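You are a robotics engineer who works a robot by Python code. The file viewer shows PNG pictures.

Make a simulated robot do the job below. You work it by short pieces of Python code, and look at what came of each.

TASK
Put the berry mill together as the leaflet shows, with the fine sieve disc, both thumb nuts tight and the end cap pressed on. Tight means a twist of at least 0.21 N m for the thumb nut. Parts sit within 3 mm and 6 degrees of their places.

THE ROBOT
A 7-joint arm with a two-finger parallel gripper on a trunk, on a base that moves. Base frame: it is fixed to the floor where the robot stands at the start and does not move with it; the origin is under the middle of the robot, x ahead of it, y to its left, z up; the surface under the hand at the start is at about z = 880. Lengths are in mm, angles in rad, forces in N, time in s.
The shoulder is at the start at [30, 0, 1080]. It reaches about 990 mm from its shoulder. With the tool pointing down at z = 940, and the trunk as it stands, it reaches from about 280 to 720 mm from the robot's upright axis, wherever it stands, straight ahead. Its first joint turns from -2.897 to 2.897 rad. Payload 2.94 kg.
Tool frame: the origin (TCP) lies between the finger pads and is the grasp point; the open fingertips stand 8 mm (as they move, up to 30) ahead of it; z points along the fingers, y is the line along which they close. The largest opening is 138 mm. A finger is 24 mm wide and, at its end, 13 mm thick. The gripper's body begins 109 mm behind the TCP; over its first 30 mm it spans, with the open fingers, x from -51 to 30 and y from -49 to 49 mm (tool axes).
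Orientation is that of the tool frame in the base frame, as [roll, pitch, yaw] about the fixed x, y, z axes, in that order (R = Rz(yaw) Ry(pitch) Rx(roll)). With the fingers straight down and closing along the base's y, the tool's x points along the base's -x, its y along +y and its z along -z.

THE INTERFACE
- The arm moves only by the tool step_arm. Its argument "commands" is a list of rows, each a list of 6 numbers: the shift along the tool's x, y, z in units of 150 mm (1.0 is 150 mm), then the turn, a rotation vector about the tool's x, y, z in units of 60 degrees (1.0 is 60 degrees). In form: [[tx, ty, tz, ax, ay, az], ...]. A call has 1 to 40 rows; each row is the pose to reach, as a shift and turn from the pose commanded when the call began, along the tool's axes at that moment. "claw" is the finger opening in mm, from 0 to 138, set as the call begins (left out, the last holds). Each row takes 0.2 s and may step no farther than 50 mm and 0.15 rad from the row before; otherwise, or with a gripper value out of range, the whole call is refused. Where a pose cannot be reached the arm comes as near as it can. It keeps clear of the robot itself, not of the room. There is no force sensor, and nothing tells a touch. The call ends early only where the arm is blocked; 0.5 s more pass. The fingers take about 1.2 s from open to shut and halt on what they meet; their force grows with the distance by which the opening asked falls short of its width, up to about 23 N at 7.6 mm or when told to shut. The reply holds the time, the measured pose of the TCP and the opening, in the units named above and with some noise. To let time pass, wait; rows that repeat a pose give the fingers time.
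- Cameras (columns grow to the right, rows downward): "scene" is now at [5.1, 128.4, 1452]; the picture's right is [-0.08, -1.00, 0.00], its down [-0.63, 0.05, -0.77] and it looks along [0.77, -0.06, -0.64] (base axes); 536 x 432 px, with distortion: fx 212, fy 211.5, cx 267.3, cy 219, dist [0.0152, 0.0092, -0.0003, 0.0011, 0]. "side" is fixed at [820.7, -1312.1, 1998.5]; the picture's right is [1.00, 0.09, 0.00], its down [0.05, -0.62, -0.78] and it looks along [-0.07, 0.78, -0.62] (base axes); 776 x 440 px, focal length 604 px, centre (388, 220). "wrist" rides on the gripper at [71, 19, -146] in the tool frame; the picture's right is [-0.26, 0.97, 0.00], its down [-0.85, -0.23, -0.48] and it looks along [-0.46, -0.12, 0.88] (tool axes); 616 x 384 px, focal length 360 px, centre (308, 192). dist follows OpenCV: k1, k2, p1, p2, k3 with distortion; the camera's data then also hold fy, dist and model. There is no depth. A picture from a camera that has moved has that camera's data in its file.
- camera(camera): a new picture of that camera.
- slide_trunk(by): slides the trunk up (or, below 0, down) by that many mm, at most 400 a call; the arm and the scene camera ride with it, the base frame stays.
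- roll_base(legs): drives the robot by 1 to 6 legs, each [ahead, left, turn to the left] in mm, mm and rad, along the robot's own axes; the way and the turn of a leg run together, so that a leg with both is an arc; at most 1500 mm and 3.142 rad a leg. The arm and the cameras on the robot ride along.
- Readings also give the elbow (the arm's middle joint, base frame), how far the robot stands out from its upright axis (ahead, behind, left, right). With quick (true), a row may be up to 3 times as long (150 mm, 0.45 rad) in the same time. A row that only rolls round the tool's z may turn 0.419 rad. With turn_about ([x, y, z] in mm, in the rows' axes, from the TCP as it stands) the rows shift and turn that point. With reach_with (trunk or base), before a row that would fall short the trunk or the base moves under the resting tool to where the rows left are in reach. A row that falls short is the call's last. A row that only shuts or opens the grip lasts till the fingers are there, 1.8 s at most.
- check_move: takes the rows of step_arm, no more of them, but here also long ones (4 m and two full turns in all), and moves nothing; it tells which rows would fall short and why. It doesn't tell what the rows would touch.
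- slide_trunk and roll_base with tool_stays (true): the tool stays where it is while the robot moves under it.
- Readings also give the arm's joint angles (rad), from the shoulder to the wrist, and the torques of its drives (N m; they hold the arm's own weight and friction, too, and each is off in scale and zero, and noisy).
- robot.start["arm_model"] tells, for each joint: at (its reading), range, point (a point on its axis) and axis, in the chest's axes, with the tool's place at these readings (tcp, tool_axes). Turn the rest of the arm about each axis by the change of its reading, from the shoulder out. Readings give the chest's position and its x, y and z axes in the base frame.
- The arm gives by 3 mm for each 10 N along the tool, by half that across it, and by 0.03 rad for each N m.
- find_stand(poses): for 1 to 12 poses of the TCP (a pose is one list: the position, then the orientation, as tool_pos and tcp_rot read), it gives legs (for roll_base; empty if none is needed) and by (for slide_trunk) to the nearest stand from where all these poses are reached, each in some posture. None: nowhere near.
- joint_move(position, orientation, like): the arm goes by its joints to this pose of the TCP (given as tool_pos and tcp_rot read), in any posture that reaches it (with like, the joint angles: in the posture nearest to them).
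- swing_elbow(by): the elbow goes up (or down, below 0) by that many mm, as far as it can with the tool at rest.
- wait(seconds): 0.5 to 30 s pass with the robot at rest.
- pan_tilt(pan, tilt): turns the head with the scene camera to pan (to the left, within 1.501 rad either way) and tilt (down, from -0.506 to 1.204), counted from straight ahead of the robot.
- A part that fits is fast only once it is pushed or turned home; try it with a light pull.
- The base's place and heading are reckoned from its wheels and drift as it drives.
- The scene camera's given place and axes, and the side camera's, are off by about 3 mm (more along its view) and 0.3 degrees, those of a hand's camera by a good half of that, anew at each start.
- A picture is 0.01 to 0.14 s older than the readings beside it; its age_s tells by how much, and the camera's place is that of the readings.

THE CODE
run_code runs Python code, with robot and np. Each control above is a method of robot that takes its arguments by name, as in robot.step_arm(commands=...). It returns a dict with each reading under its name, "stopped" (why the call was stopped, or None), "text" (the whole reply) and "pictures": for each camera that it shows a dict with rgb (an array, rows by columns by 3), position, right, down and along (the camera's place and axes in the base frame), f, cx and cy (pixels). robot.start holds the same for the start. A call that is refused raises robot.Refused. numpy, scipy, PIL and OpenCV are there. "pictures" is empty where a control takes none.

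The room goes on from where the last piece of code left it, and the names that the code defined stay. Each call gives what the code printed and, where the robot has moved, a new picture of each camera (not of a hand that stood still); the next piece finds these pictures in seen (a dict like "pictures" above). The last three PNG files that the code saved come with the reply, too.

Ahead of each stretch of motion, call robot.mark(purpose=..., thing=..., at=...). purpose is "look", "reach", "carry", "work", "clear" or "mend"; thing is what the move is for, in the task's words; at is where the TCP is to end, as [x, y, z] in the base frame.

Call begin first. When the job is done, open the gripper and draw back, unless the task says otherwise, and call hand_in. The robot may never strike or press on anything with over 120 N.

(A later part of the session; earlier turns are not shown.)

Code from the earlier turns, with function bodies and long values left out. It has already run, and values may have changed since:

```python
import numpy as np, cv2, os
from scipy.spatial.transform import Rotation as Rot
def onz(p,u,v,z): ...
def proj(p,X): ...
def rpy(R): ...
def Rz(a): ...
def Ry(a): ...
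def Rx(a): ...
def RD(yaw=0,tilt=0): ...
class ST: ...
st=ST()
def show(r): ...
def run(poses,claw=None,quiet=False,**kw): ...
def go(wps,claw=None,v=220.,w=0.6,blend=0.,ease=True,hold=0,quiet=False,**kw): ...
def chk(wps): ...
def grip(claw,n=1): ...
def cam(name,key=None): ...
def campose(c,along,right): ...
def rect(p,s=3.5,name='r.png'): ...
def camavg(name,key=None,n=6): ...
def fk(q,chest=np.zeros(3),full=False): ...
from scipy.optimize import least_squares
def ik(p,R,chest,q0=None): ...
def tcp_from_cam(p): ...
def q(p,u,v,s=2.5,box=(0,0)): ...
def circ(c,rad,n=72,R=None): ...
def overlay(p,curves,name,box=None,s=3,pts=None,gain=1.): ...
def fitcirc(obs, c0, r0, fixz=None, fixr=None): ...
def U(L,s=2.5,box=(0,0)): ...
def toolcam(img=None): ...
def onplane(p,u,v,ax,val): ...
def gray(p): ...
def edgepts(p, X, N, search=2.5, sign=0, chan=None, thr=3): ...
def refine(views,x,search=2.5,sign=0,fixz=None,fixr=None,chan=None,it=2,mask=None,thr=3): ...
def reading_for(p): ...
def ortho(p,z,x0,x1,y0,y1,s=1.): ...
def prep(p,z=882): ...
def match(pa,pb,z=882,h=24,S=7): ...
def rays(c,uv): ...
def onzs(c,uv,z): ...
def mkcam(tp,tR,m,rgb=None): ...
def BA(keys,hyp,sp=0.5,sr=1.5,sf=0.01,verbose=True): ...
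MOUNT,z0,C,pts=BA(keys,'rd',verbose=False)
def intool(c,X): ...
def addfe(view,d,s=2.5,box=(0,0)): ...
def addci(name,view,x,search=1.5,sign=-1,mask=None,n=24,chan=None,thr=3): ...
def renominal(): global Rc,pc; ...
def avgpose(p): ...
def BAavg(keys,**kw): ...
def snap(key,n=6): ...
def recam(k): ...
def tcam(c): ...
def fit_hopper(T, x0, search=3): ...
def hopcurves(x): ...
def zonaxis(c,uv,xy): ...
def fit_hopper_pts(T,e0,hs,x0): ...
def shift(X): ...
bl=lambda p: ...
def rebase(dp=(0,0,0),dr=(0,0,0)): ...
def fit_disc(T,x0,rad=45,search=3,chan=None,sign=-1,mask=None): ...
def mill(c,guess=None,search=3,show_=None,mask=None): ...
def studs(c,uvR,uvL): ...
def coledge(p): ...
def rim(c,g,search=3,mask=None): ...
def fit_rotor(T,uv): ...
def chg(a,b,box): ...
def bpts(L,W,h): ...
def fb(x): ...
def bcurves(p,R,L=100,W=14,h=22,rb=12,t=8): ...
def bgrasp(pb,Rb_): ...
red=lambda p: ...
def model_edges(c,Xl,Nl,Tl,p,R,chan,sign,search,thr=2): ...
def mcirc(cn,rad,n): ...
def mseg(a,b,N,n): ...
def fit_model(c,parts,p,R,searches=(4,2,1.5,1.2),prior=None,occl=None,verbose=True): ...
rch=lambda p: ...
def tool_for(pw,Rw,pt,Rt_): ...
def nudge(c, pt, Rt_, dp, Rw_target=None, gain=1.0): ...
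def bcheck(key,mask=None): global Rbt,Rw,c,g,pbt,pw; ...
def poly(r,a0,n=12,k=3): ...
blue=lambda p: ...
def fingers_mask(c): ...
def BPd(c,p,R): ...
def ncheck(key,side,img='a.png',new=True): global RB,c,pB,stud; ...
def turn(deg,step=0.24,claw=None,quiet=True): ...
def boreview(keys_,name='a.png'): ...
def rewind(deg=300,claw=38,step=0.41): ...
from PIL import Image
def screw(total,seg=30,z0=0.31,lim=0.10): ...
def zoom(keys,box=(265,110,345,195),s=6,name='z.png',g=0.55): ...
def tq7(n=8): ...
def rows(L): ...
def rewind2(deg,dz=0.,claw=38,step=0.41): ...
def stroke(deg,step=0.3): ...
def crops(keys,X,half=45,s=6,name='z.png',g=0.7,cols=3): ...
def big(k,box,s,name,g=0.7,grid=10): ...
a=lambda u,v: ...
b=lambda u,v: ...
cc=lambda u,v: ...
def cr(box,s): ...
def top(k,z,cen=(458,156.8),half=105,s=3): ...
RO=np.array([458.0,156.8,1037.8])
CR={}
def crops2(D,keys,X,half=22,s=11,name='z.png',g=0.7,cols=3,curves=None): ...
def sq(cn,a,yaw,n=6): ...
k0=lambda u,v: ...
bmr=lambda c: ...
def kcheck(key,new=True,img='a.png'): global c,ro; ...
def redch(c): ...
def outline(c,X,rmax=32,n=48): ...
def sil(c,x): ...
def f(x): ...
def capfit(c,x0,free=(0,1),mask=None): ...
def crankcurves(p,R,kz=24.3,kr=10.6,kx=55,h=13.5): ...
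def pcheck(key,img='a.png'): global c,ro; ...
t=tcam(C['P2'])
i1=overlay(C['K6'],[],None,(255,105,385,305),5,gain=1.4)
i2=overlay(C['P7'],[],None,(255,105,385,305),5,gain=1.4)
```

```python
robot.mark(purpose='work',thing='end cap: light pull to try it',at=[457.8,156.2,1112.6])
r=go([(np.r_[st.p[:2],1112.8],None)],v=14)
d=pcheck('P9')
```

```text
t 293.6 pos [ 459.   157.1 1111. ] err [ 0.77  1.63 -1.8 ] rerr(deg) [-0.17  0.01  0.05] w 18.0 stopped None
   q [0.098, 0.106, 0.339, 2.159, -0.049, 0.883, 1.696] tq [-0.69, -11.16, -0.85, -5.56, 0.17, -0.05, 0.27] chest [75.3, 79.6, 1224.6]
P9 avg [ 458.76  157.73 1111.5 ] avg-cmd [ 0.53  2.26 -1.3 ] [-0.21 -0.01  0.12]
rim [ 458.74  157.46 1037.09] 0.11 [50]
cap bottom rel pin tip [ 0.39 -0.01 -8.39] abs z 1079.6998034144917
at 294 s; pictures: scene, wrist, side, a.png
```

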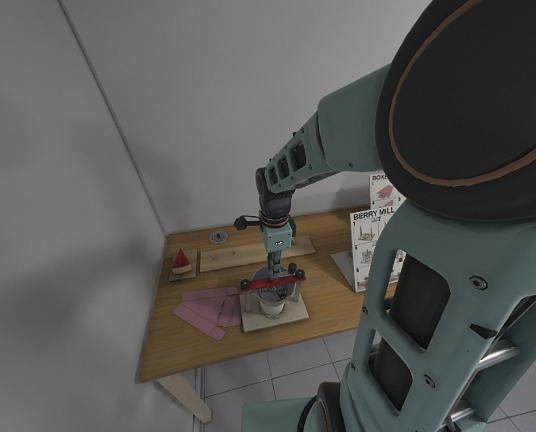

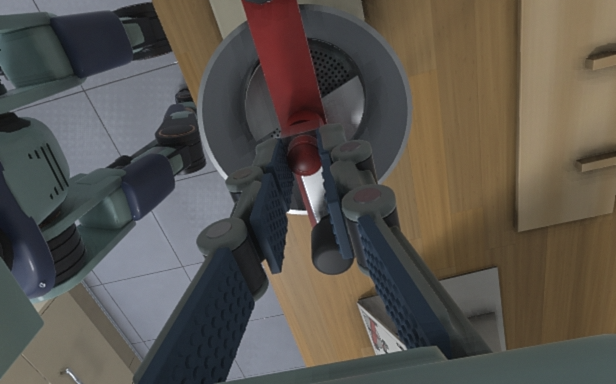

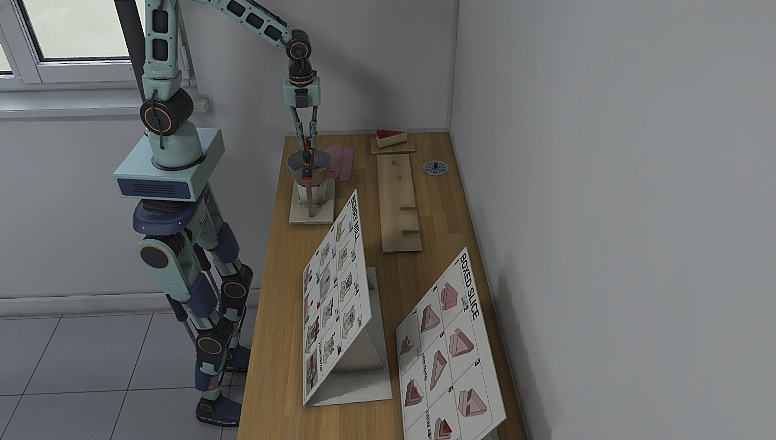

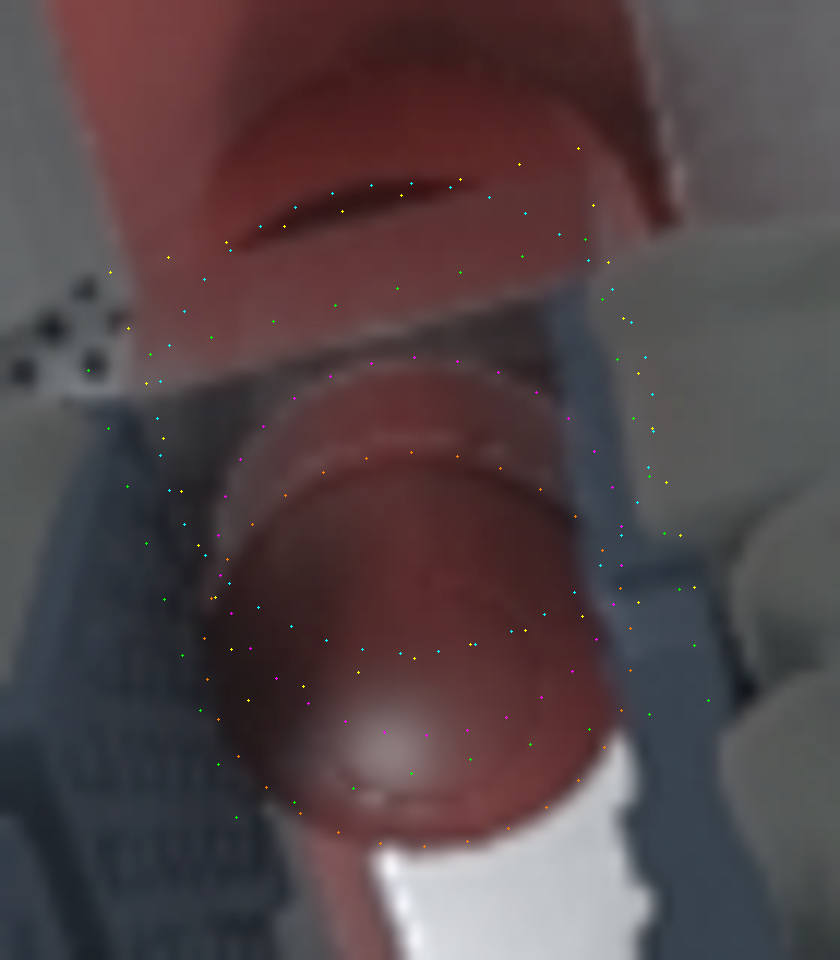

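```python
r=go([(np.r_[st.p[:2],1114.5],None)],v=8)
d=pcheck('P10')
def dif(k1,k2,box,s=6):
    out=[]
    for k in (k1,k2):
        out.append(overlay(C[k],[],None,box,s,gain=1.3))
    Image.fromarray(np.hstack(out)).save('b.png')
dif('P8','P10',(240,30,380,150),5)
```

```text
t 294.4 pos [ 459.5  157.7 1114.9] err [1.27 2.23 0.4 ] rerr(deg) [-0.17 -0.06  0.05] w 18.0 stopped None
   q [0.098, 0.101, 0.339, 2.157, -0.047, 0.888, 1.695] tq [-0.34, -10.01, -0.87, -5.27, 0.13, -0.05, 0.28] chest [74.9, 79.5, 1224.9]
P10 avg [ 458.94  158.23 1114.99] avg-cmd [0.71 2.75 0.49] [-0.17 -0.09  0.13]
rim [ 459.12  157.95 1038.19] 0.14 [51]
cap bottom rel pin tip [ 0.24  0.01 -6.  ] abs z 1083.195734847286
at 294 s; pictures: scene, wrist, side, a.png, b.png
```

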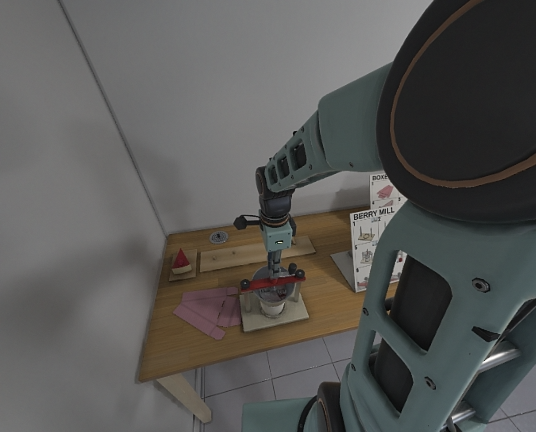

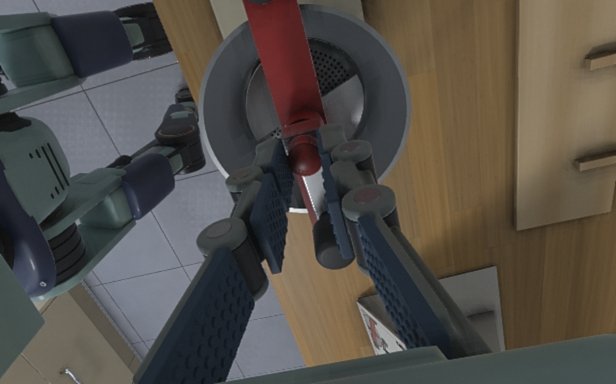

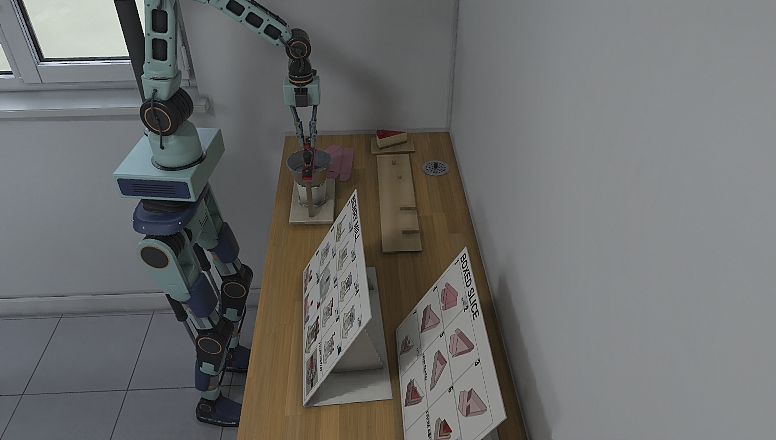

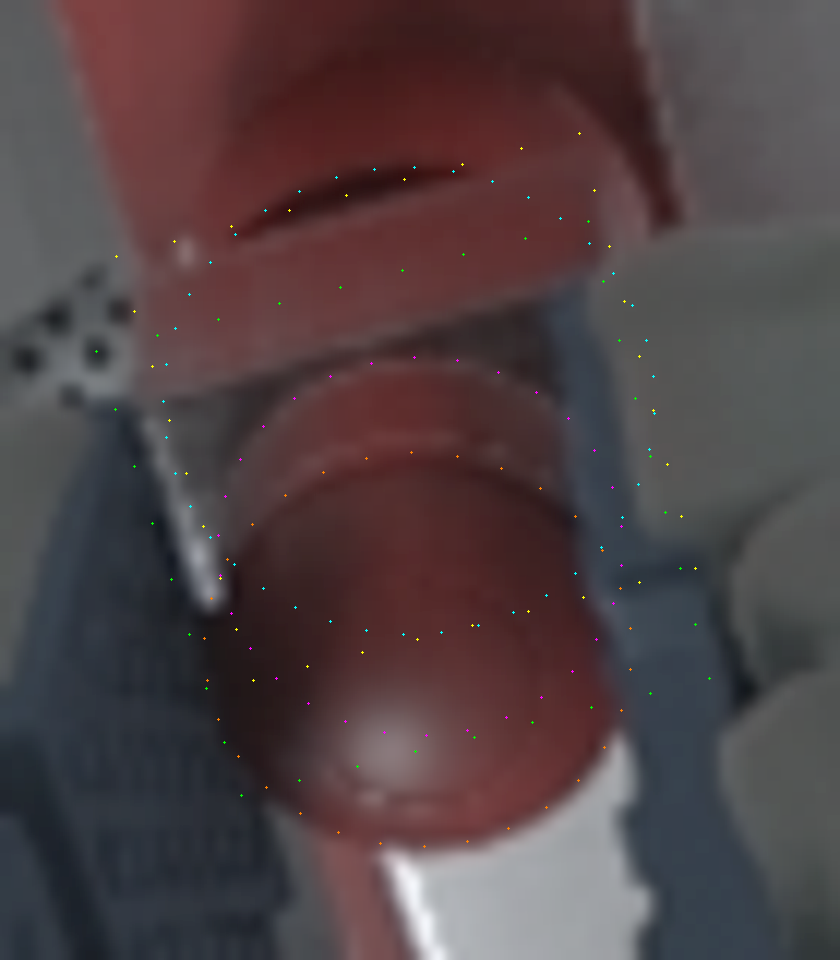

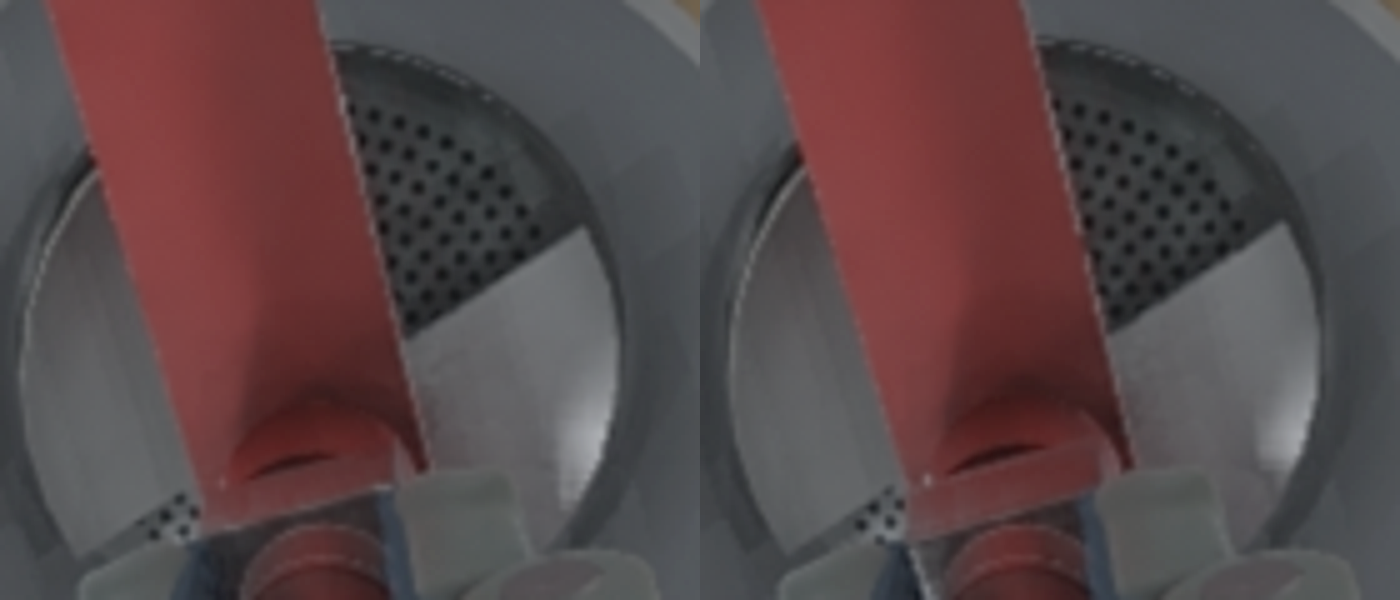

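```python
robot.mark(purpose='mend',thing='end cap: press home again',at=[457.8,156.2,1111])
r=go([(np.r_[st.p[0]-0.4,st.p[1],1101.3],None)],v=10)
d=pcheck('P11')
dif('P8','P11',(270,105,340,185),10)
```

```text
t 296.3 pos [ 457.2  157.8 1109.3] err [-0.63  2.33  8.  ] rerr(deg) [-0.19 -0.29  0.17] w 18.0 stopped None
   q [0.094, 0.11, 0.339, 2.164, -0.054, 0.871, 1.702] tq [-0.84, -3.84, -1.18, -1.33, -0.02, -0.63, 0.31] chest [73.1, 80.6, 1225.9]
P11 avg [ 457.01  157.62 1109.71] avg-cmd [-0.82  2.15  8.41] [-0.2  -0.3   0.19]
rim [ 457.73  157.25 1037.5 ] 0.13 [51]
cap bottom rel pin tip [ -0.17   0.08 -10.59] abs z 1077.9106169018942
at 296 s; pictures: scene, wrist, side, a.png, b.png
```

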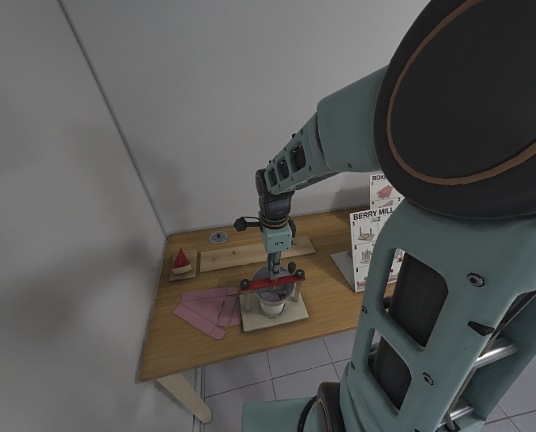

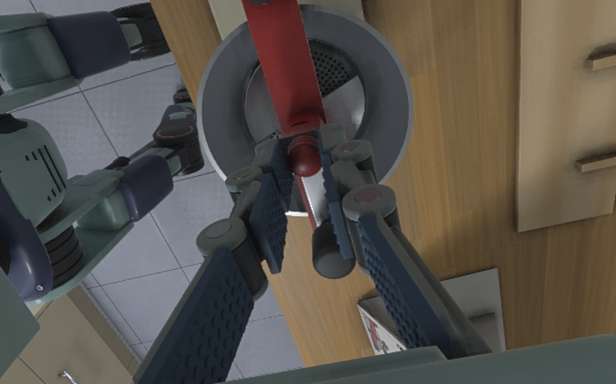

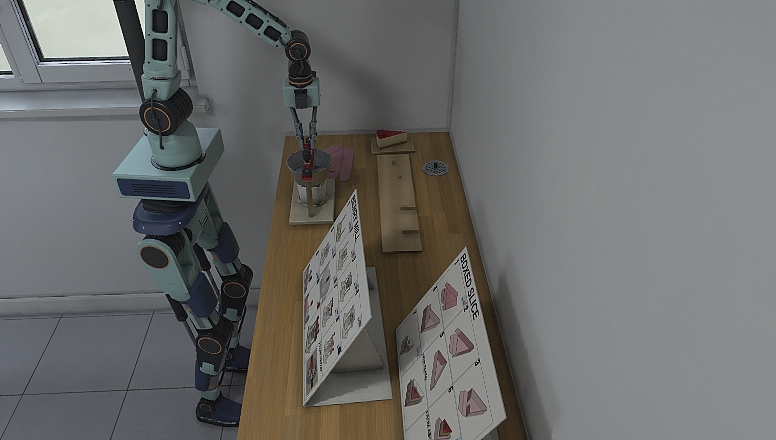

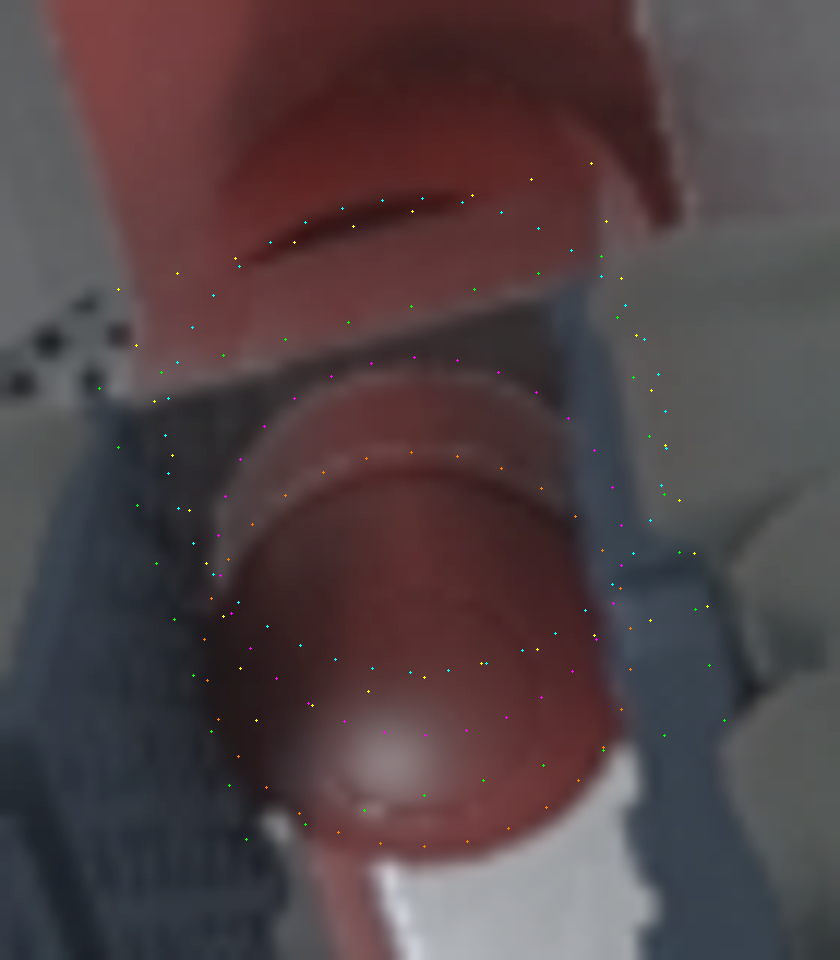

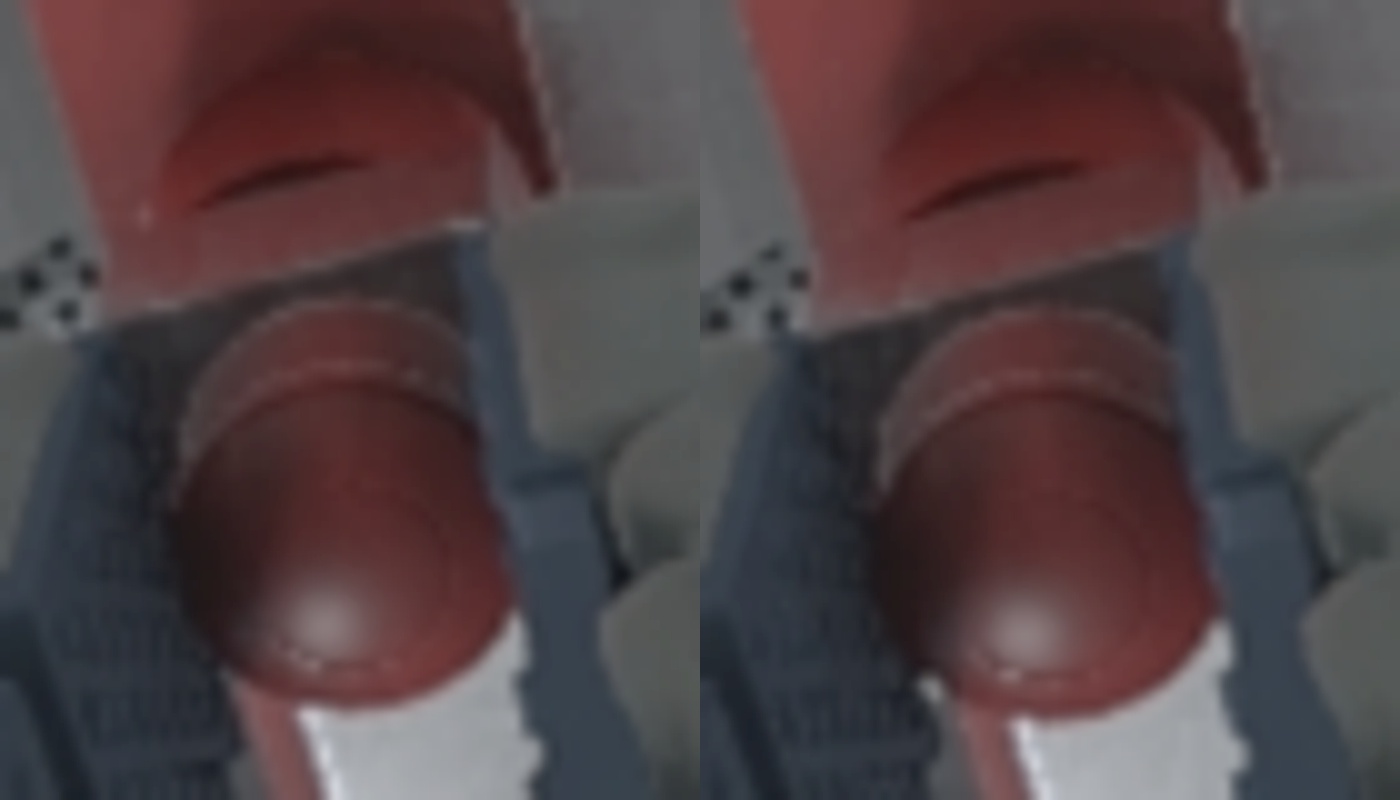

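```python
robot.mark(purpose='clear',thing='end cap',at=[457,156,1150])
r=go([(np.r_[st.p[:2],1109.2],None)],v=20)
r=run([(st.p.copy(),st.R.copy())],40)
r=go([(st.p+[0,0,42],None)],v=90)
c=snap('Q0'); ro=rim(c,RO,5); off=ro-RO
big('Q0',(255,70,385,270),5,'a.png')
```

```text
t 297.3 pos [ 457.6  157.3 1109.4] err [-0.23  1.83  0.2 ] rerr(deg) [-0.1  -0.11  0.28] w 18.0 stopped None
   q [0.098, 0.108, 0.335, 2.164, -0.049, 0.874, 1.693] tq [0.04, -9.1, -1.41, -4.96, -0.06, 0.01, 0.28] chest [74.5, 80.6, 1225.9]
t 298.0 pos [ 458.3  156.5 1108.6] err [ 0.47  1.03 -0.6 ] rerr(deg) [-0.1  -0.11  0.17] w 40.1 stopped None
   q [0.098, 0.11, 0.335, 2.166, -0.049, 0.871, 1.693] tq [-0.88, -9.71, -0.87, -4.91, 0.03, -0.09, 0.33] chest [74.7, 80.6, 1226.1]
t 299.0 pos [ 458.2  157.4 1151.8] err [0.37 1.93 0.6 ] rerr(deg) [-0.09 -0.22  0.17] w 40.1 stopped None
   q [0.101, 0.044, 0.332, 2.101, -0.019, 0.997, 1.667] tq [-0.81, -8.63, -1.09, -5.66, -0.01, 0.0, 0.3] chest [74.7, 80.6, 1226.1]
Q0 avg [ 458.48  158.05 1151.7 ] avg-cmd [0.65 2.58 0.5 ] [-0.14 -0.2   0.18]
rim [ 457.97  157.46 1038.18] 0.25 [58]
at 299 s; pictures: scene, wrist, side, a.png
```

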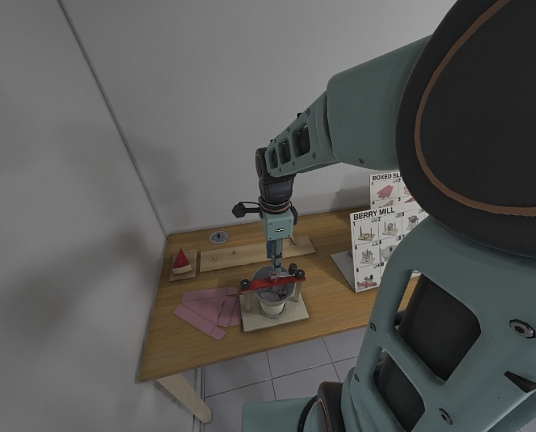

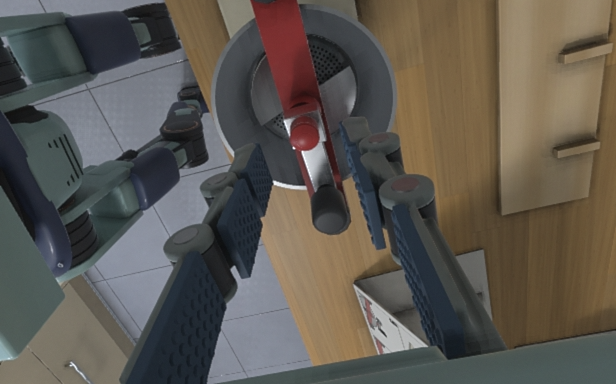

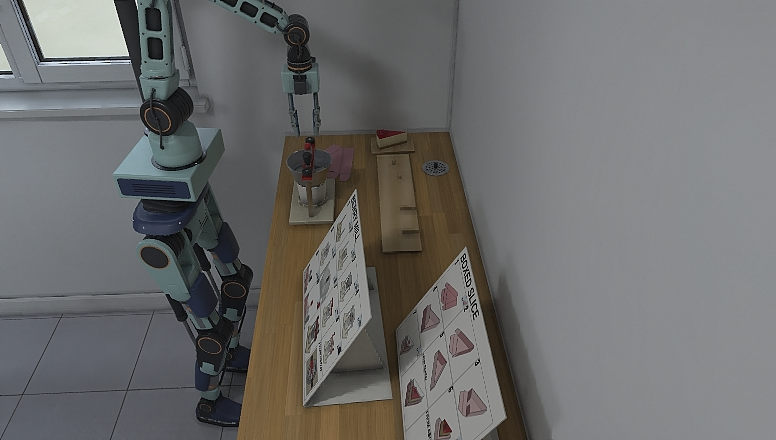

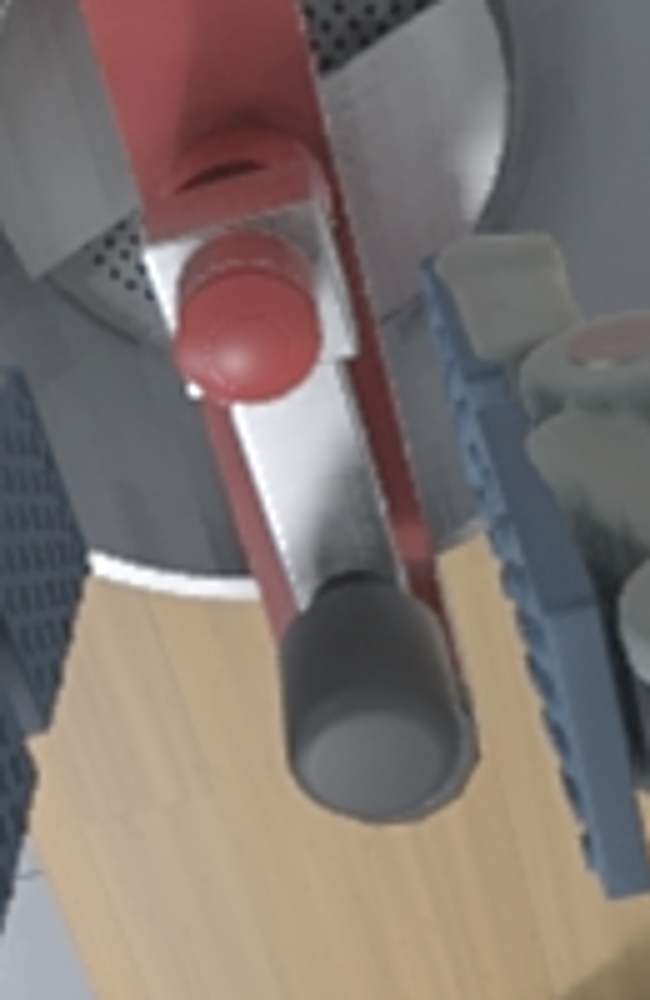

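```python
def tiltcrank(th,off,dx=0.5,h=13):
    R=Rz(-82.2)@Ry(th); piv=np.array([457.7,156.6,1065.6])+off+Rz(-82.2)@np.array([11+dx,0,0])
    return piv+R@np.array([-11,0,h]),R
ims=[]
for th in (2,8):
    p_,R_=tiltcrank(th,off)
    ims.append(overlay(c,crankcurves(p_,R_,h=13,kz=25.3)[:2]+[circ(np.array([457.55,156.5,1065.6])+off,11.6,40),circ(np.array([457.9,156.1,1079.5])+off,8.85,30),circ(np.array([457.9,156.1,1091])+off,8.85,30)],None,(275,90,335,160),12,gain=1.3))
Image.fromarray(np.hstack(ims)).save('a.png')
S=camavg('scene','S9',12); D=camavg('side','D9',12)
Image.fromarray(np.clip((S['rgb'][255:300,235:315]/255.)**0.7*290,0,255).astype(np.uint8)).resize((1280,720),Image.BICUBIC).save('b.png')
```

```text
at 299 s; pictures: a.png, b.png
```

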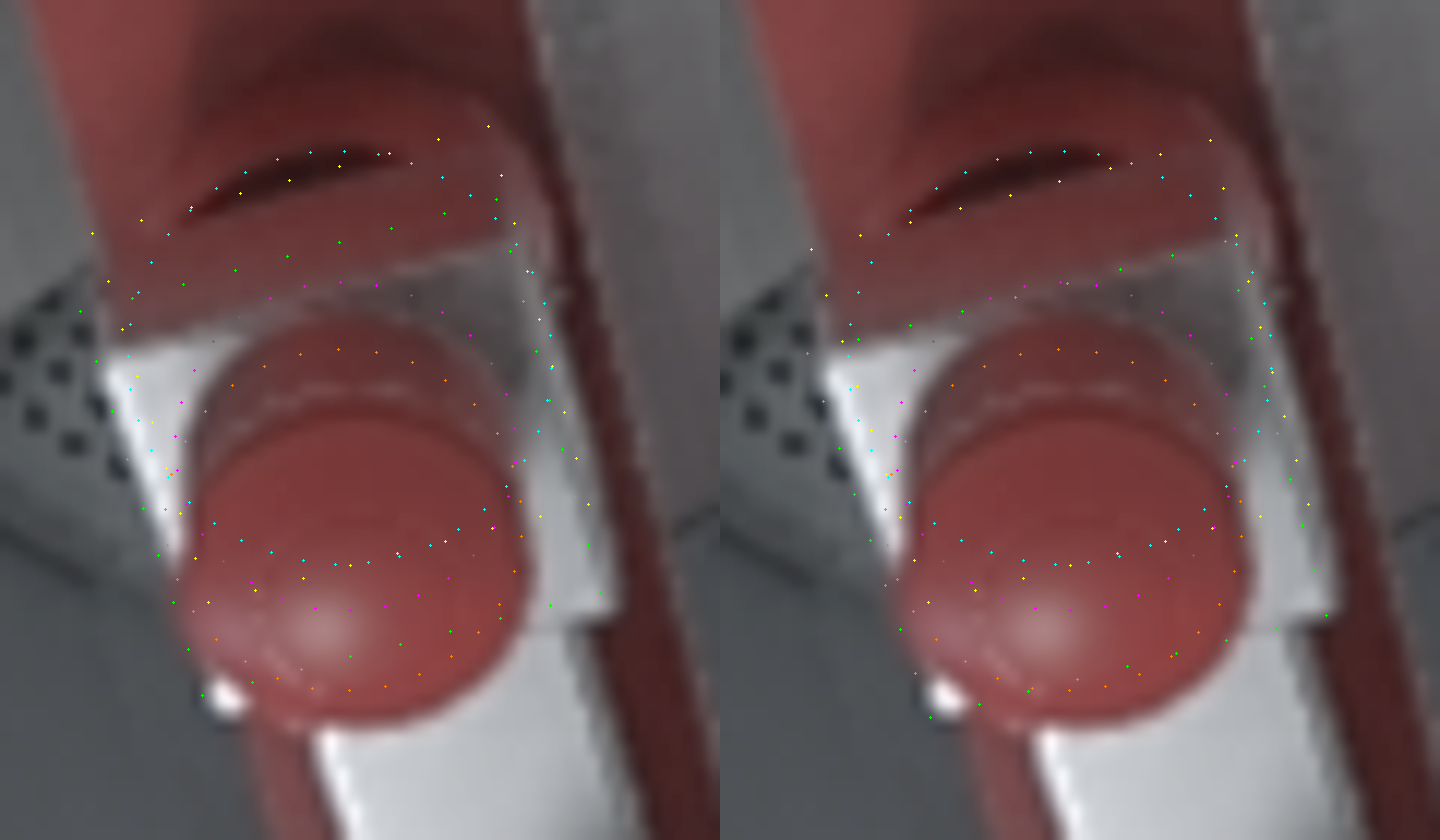

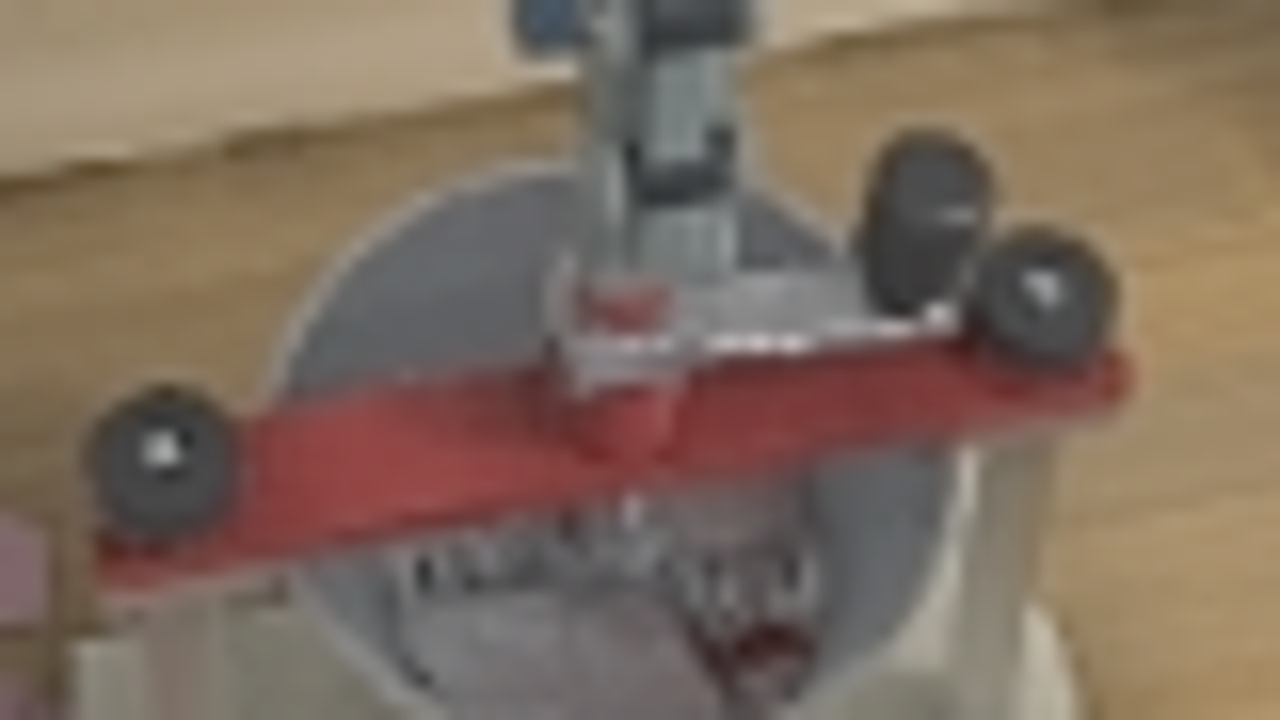

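```python
robot.mark(purpose='mend',thing='end cap: press home from above',at=[457.8,156.3,1120])
wp=[([457.8,154.5,1146],RD(-10)),([457.8,154.3,1133],RD(7.7))]
r=go(wp,claw=0,v=[60,40],w=0.68,blend=0.15); st.yaw=7.7
c=snap('Q1'); ro=rim(c,RO,5); off=ro-RO; print(c['rd'][0]-off)
ims=[]
for th in (2,8):
    p_,R_=tiltcrank(th,off)
    ims.append(overlay(c,crankcurves(p_,R_,h=13,kz=25.3)+[circ(np.array([457.55,156.5,1065.6])+off,11.6,40),circ(np.array([457.9,156.1,1079.5])+off,8.85,30)],None,(175,95,355,210),7,gain=1.3))
Image.fromarray(np.vstack(ims)).save('a.png')
```

```text
t 302.2 pos [ 458.5  153.6 1133.4] err [ 0.7 -0.7  0.4] rerr(deg) [-0.26 -0.04  0.13] w 0.0 stopped None
   q [0.129, 0.07, 0.361, 2.133, -0.035, 0.944, 0.11] tq [-0.83, -8.96, -0.97, -5.38, 0.01, -0.09, 0.34] chest [74.8, 80.5, 1226.1]
Q1 avg [ 458.78  153.95 1133.64] avg-cmd [ 0.98 -0.35  0.64] [-0.25 -0.07  0.1 ]
rim [ 459.24  156.34 1038.27] 0.15 [55]
[ 457.54  154.41 1133.16]
at 302 s; pictures: scene, wrist, side, a.png
```

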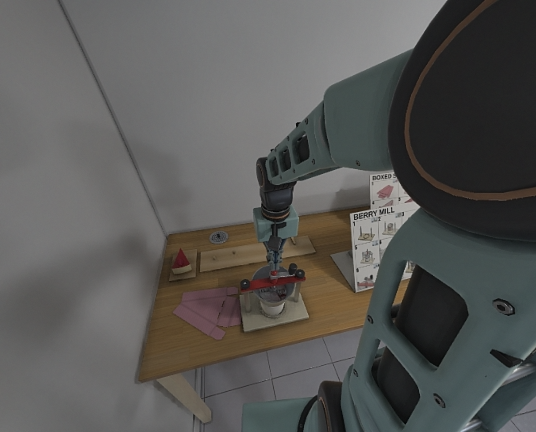

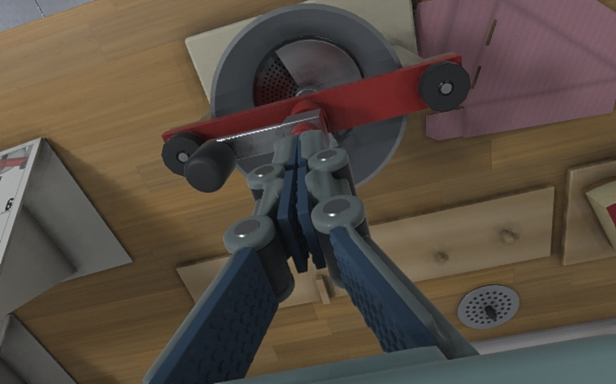

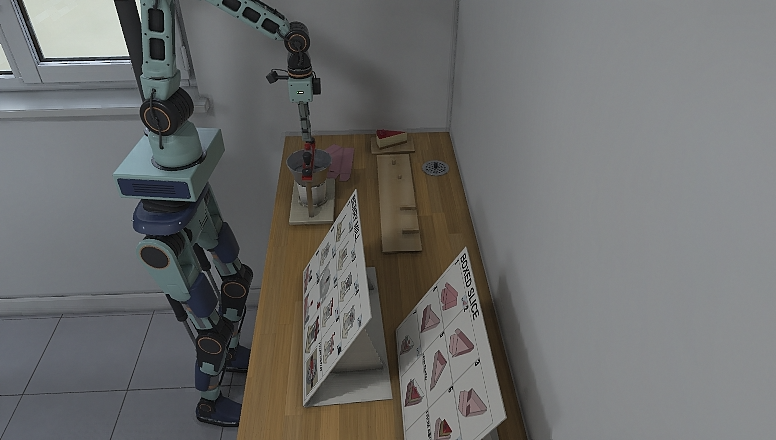

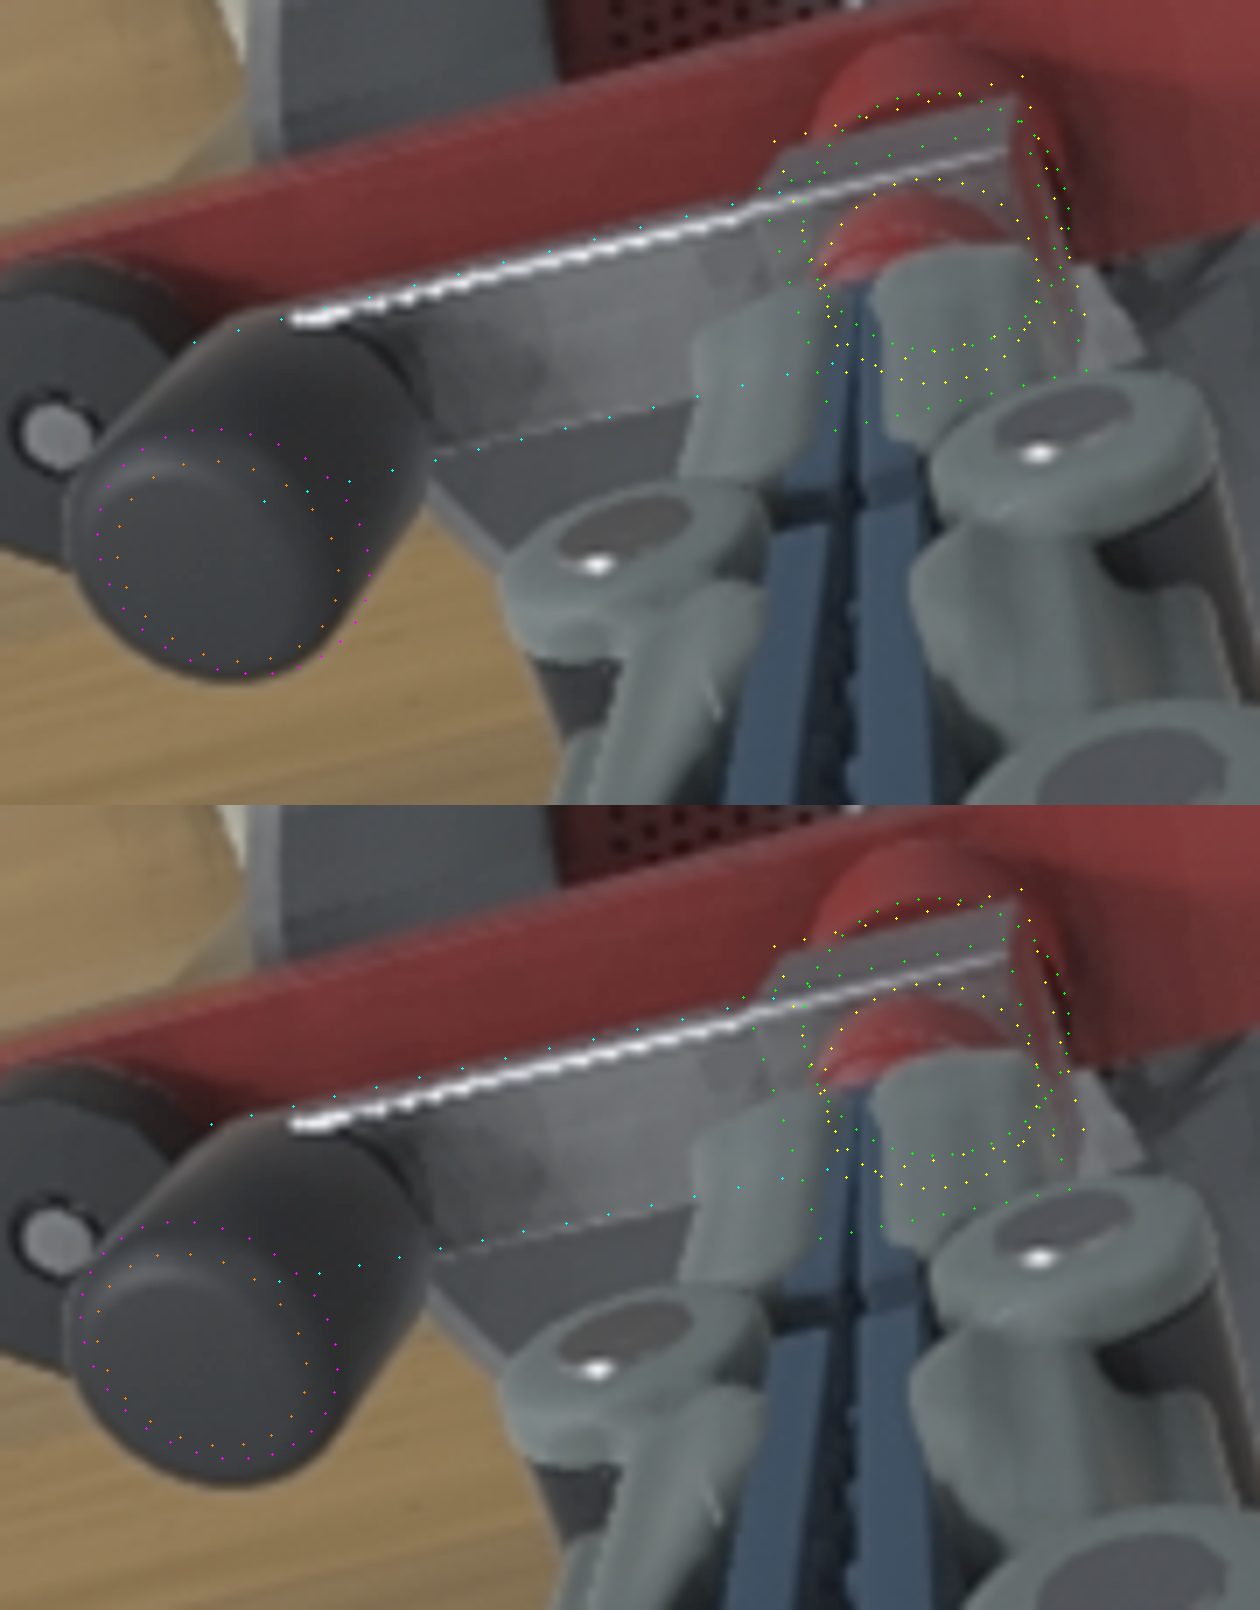

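```python
for k in ['Q0','Q1','K3','K4','K5','K6','P3','P4','P7','P8','P11']:
    ro_=rim(C[k],RO,4); c2=dict(C[k]); c2['position']=C[k]['position']+(RO-ro_); c2['tcp']=C[k]['rd'][0]+(RO-ro_); CR[k]=c2
def zz(D,k,box,s,g=0.6):
    im=D[k]['rgb'][box[1]:box[3],box[0]:box[2]]
    a=np.clip((im/255.)**g*255*1.25-20,0,255).astype(np.uint8)
    return np.array(Image.fromarray(a).resize(((box[2]-box[0])*s,(box[3]-box[1])*s),Image.BICUBIC))
Image.fromarray(zz(CR,'Q1',(272,92,344,152),16)).save('a.png')
Image.fromarray(zz(CR,'Q0',(275,90,335,158),16)).save('b.png')
```

```text
rim [ 457.97  157.46 1038.18] 0.25 [58]
rim [ 459.24  156.34 1038.27] 0.15 [55]
rim [ 457.85  157.31 1037.89] 0.15 [51]
rim [ 458.22  156.32 1037.66] 0.19 [52]
rim [ 457.97  157.15 1038.25] 0.11 [49]
rim [ 458.77  157.   1037.46] 0.1 [48]
rim [ 458.13  156.39 1036.45] 0.16 [53]
rim [ 458.03  157.41 1037.64] 0.16 [54]
rim [ 458.5   157.2  1037.51] 0.11 [50]
rim [ 459.08  156.55 1037.43] 0.13 [51]
rim [ 457.72  157.25 1037.53] 0.14 [51]
at 302 s; pictures: a.png, b.png
```

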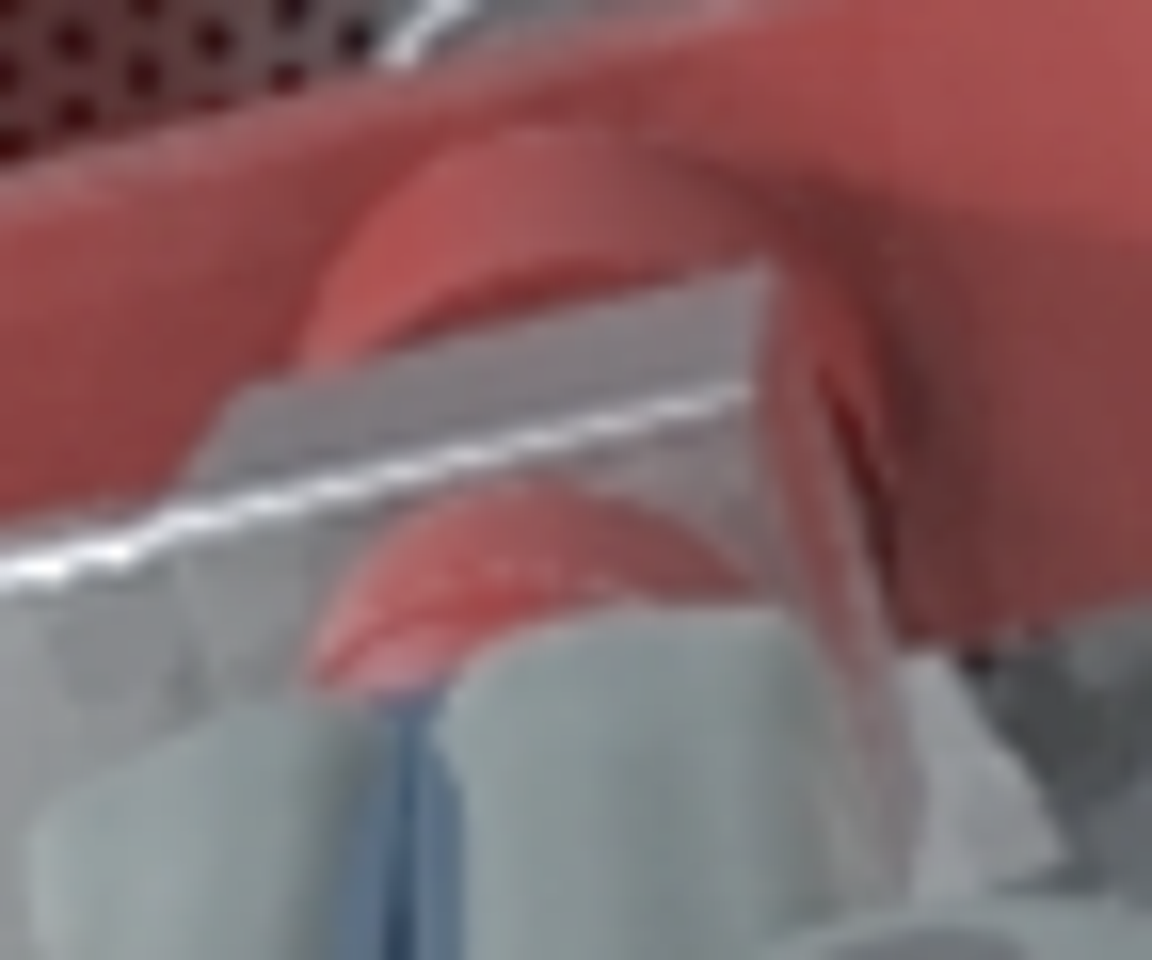

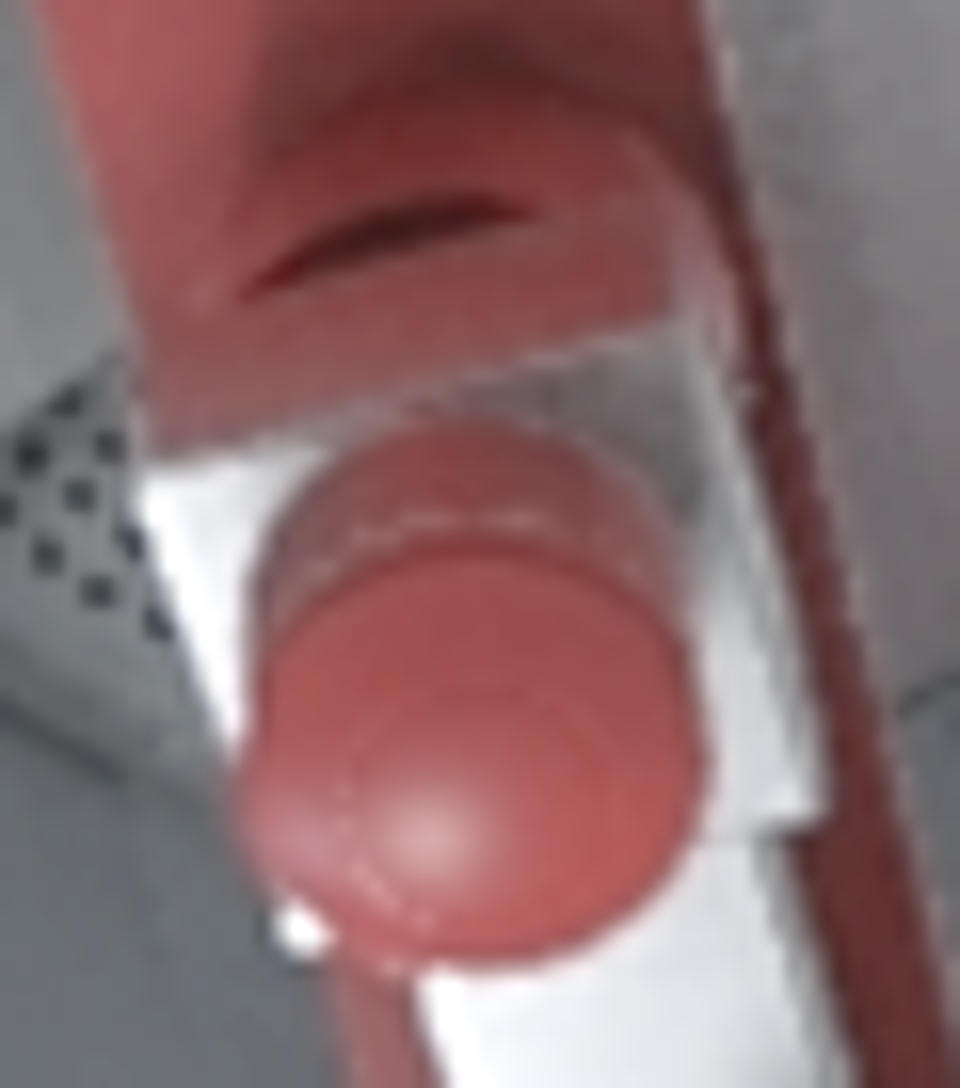

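```python
q1=lambda u,v:q(CR['Q1'],u,v,16,(272,92)); q0=lambda u,v:q(CR['Q0'],u,v,16,(275,90))
# crank frame: x along arm (toward knob), y = +x base side, origin at hub top centre
def linefit(c_,A,B,uvs):
    a_,b_=proj(c_,np.array([A,B])); d=(b_-a_)/np.linalg.norm(b_-a_); n=np.array([d[1],-d[0]])
    return [(np.array(x[1:])-a_)@n for x in uvs]
def f(x):
    p=x[:3]; R=Rz(x[3])@Ry(x[4])@Rot.from_euler('x',x[5],degrees=True).as_matrix(); h=x[6]; T=lambda *v:p+R@np.array(v,float); res=[]
    for o,X in [(q0(133,472),T(-11,-11,0)),(q0(690,315),T(-11,11,0)),(q0(832,818),T(11,11,0)),(q0(290,958),T(11,-11,0)),
                (q1(757,385),T(-11,-11,0)),(q1(775,258),T(-11,-11,-h)),(q1(237,392),T(11,-11,-h)),(q1(165,520),T(11,-11,0))]:
        res+=list(proj(o[0],X)[0]-o[1:])
    res+=linefit(CR['Q0'],T(-11,-11,-h),T(-11,11,-h),[q0(240,303),q0(400,260),q0(540,215)])
    res+=linefit(CR['Q1'],T(-11,-11,0),T(11,-11,0),[q1(680,402),q1(460,457),q1(330,488)])
    res+=linefit(CR['Q1'],T(-11,-11,-h),T(-11,11,-h),[q1(815,380),q1(893,600)])
    return np.array(res)
s=least_squares(f,[458,155,1081,-82,8,0,13]); print('hub',s.x,np.std(s.fun))
x=s.x; R=Rz(x[3])@Ry(x[4]); print('hub bottom edges z',(x[:3]+R@[11,0,-x[6]]).round(1),(x[:3]+R@[-11,0,-x[6]]).round(1))
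# boss top circle from edge points in several views
bp=[q0(240,300),q0(300,238),q0(370,205),q0(440,193),q0(500,200),q0(540,212),q1(340,362),q1(420,297),q1(520,262),q1(600,258),q1(660,275),q1(820,372),q1(865,440),q1(893,530)]
m=lambda k,u,v,o:q(CR[k],u,v,7,o)
bp+=[m('N11',137,150,(77,129)),m('N11',170,55,(77,129)),m('N11',275,15,(77,129)),m('N11',350,350,(77,129)),m('N11',450,325,(77,129))]
bp+=[m('M3',1160-952,33,(439,44)),m('M3',1305-952,115,(439,44)),m('M3',975-952,215,(439,44)),m('M3',1010-952,350,(439,44)),m('M3',1120-952,393,(439,44))]
bp+=[m('M6',700-476,512-476,(428,195)),m('M6',832-476,610-476,(428,195)),m('M6',515-476,680-476,(428,195)),m('M6',590-476,778-476,(428,195))]
def g(x): return np.array([np.linalg.norm(onz(*o,x[2])[:2]-x[:2])-x[3] for o in bp])
s2=least_squares(g,[457.5,156.5,1065.6,11.6]); print('boss',s2.x,np.std(s2.fun))
```

```text
hub [ 458.77  154.66 1081.43  -81.91    7.54   -1.31   13.3 ] 0.3609445050329848
hub bottom edges z [ 460.1  145.6 1066.8] [ 457.   167.2 1069.7]
boss [ 457.66  156.22 1065.68   11.88] 0.2251935209489824
at 302 s; pictures: none, as the robot has not moved
```

```python
robot.mark(purpose='work',thing='end cap: press home from above',at=[458,156.3,1121])
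def rd(r): 
    print('   F~',round((r['tool_pos'][2]-st.p[2])/0.3,1),'z',r['tool_pos'][2])
r=go([([458.2,154.8,1125],None),([458.2,156.3,1122],None),([458.2,156.3,1119],None)],v=[16,8,8]); rd(r)
c=snap('Q2'); ro=rim(c,RO,5); print(c['rd'][0]-(ro-RO))
r=go([([458.2,156.3,1113.5],None)],v=8); rd(r)
c=snap('Q3'); ro=rim(c,RO,5); print(c['rd'][0]-(ro-RO))
Image.fromarray(np.vstack([zz(C,k,(175,95,355,215),6,0.7) for k in ['Q2','Q3']])).save('a.png')
```

```text
t 304.3 pos [ 458.4  157.5 1120.2] err [0.2 1.2 1.2] rerr(deg) [-0.2  -0.03  0.01] w 0.0 stopped None
   q [0.12, 0.093, 0.363, 2.15, -0.047, 0.906, 0.129] tq [0.57, -9.06, -1.62, -4.21, -0.12, -0.05, 0.26] chest [74.6, 80.6, 1226.1]
   F~ 4.0 z 1120.2
Q2 avg [ 458.18  156.57 1120.78] avg-cmd [-0.02  0.27  1.78] [-0.19 -0.1   0.06]
rim [ 458.4   156.27 1038.33] 0.1 [57]
[ 457.78  157.1  1120.25]
t 305.5 pos [ 457.3  158.2 1118.2] err [-0.9  1.9  4.7] rerr(deg) [-0.12 -0.25  0.01] w 0.0 stopped None
   q [0.119, 0.098, 0.363, 2.15, -0.049, 0.899, 0.131] tq [-0.06, -4.82, -1.89, -1.38, -0.59, -0.15, 0.32] chest [74.3, 80.4, 1224.9]
   F~ 15.7 z 1118.2
Q3 avg [ 458.25  158.45 1118.76] avg-cmd [0.05 2.15 5.26] [-0.12 -0.28  0.05]
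rim [ 458.42  157.48 1037.56] 0.18 [57]
[ 457.83  157.78 1119.  ]
at 306 s; pictures: scene, wrist, side, a.png
```

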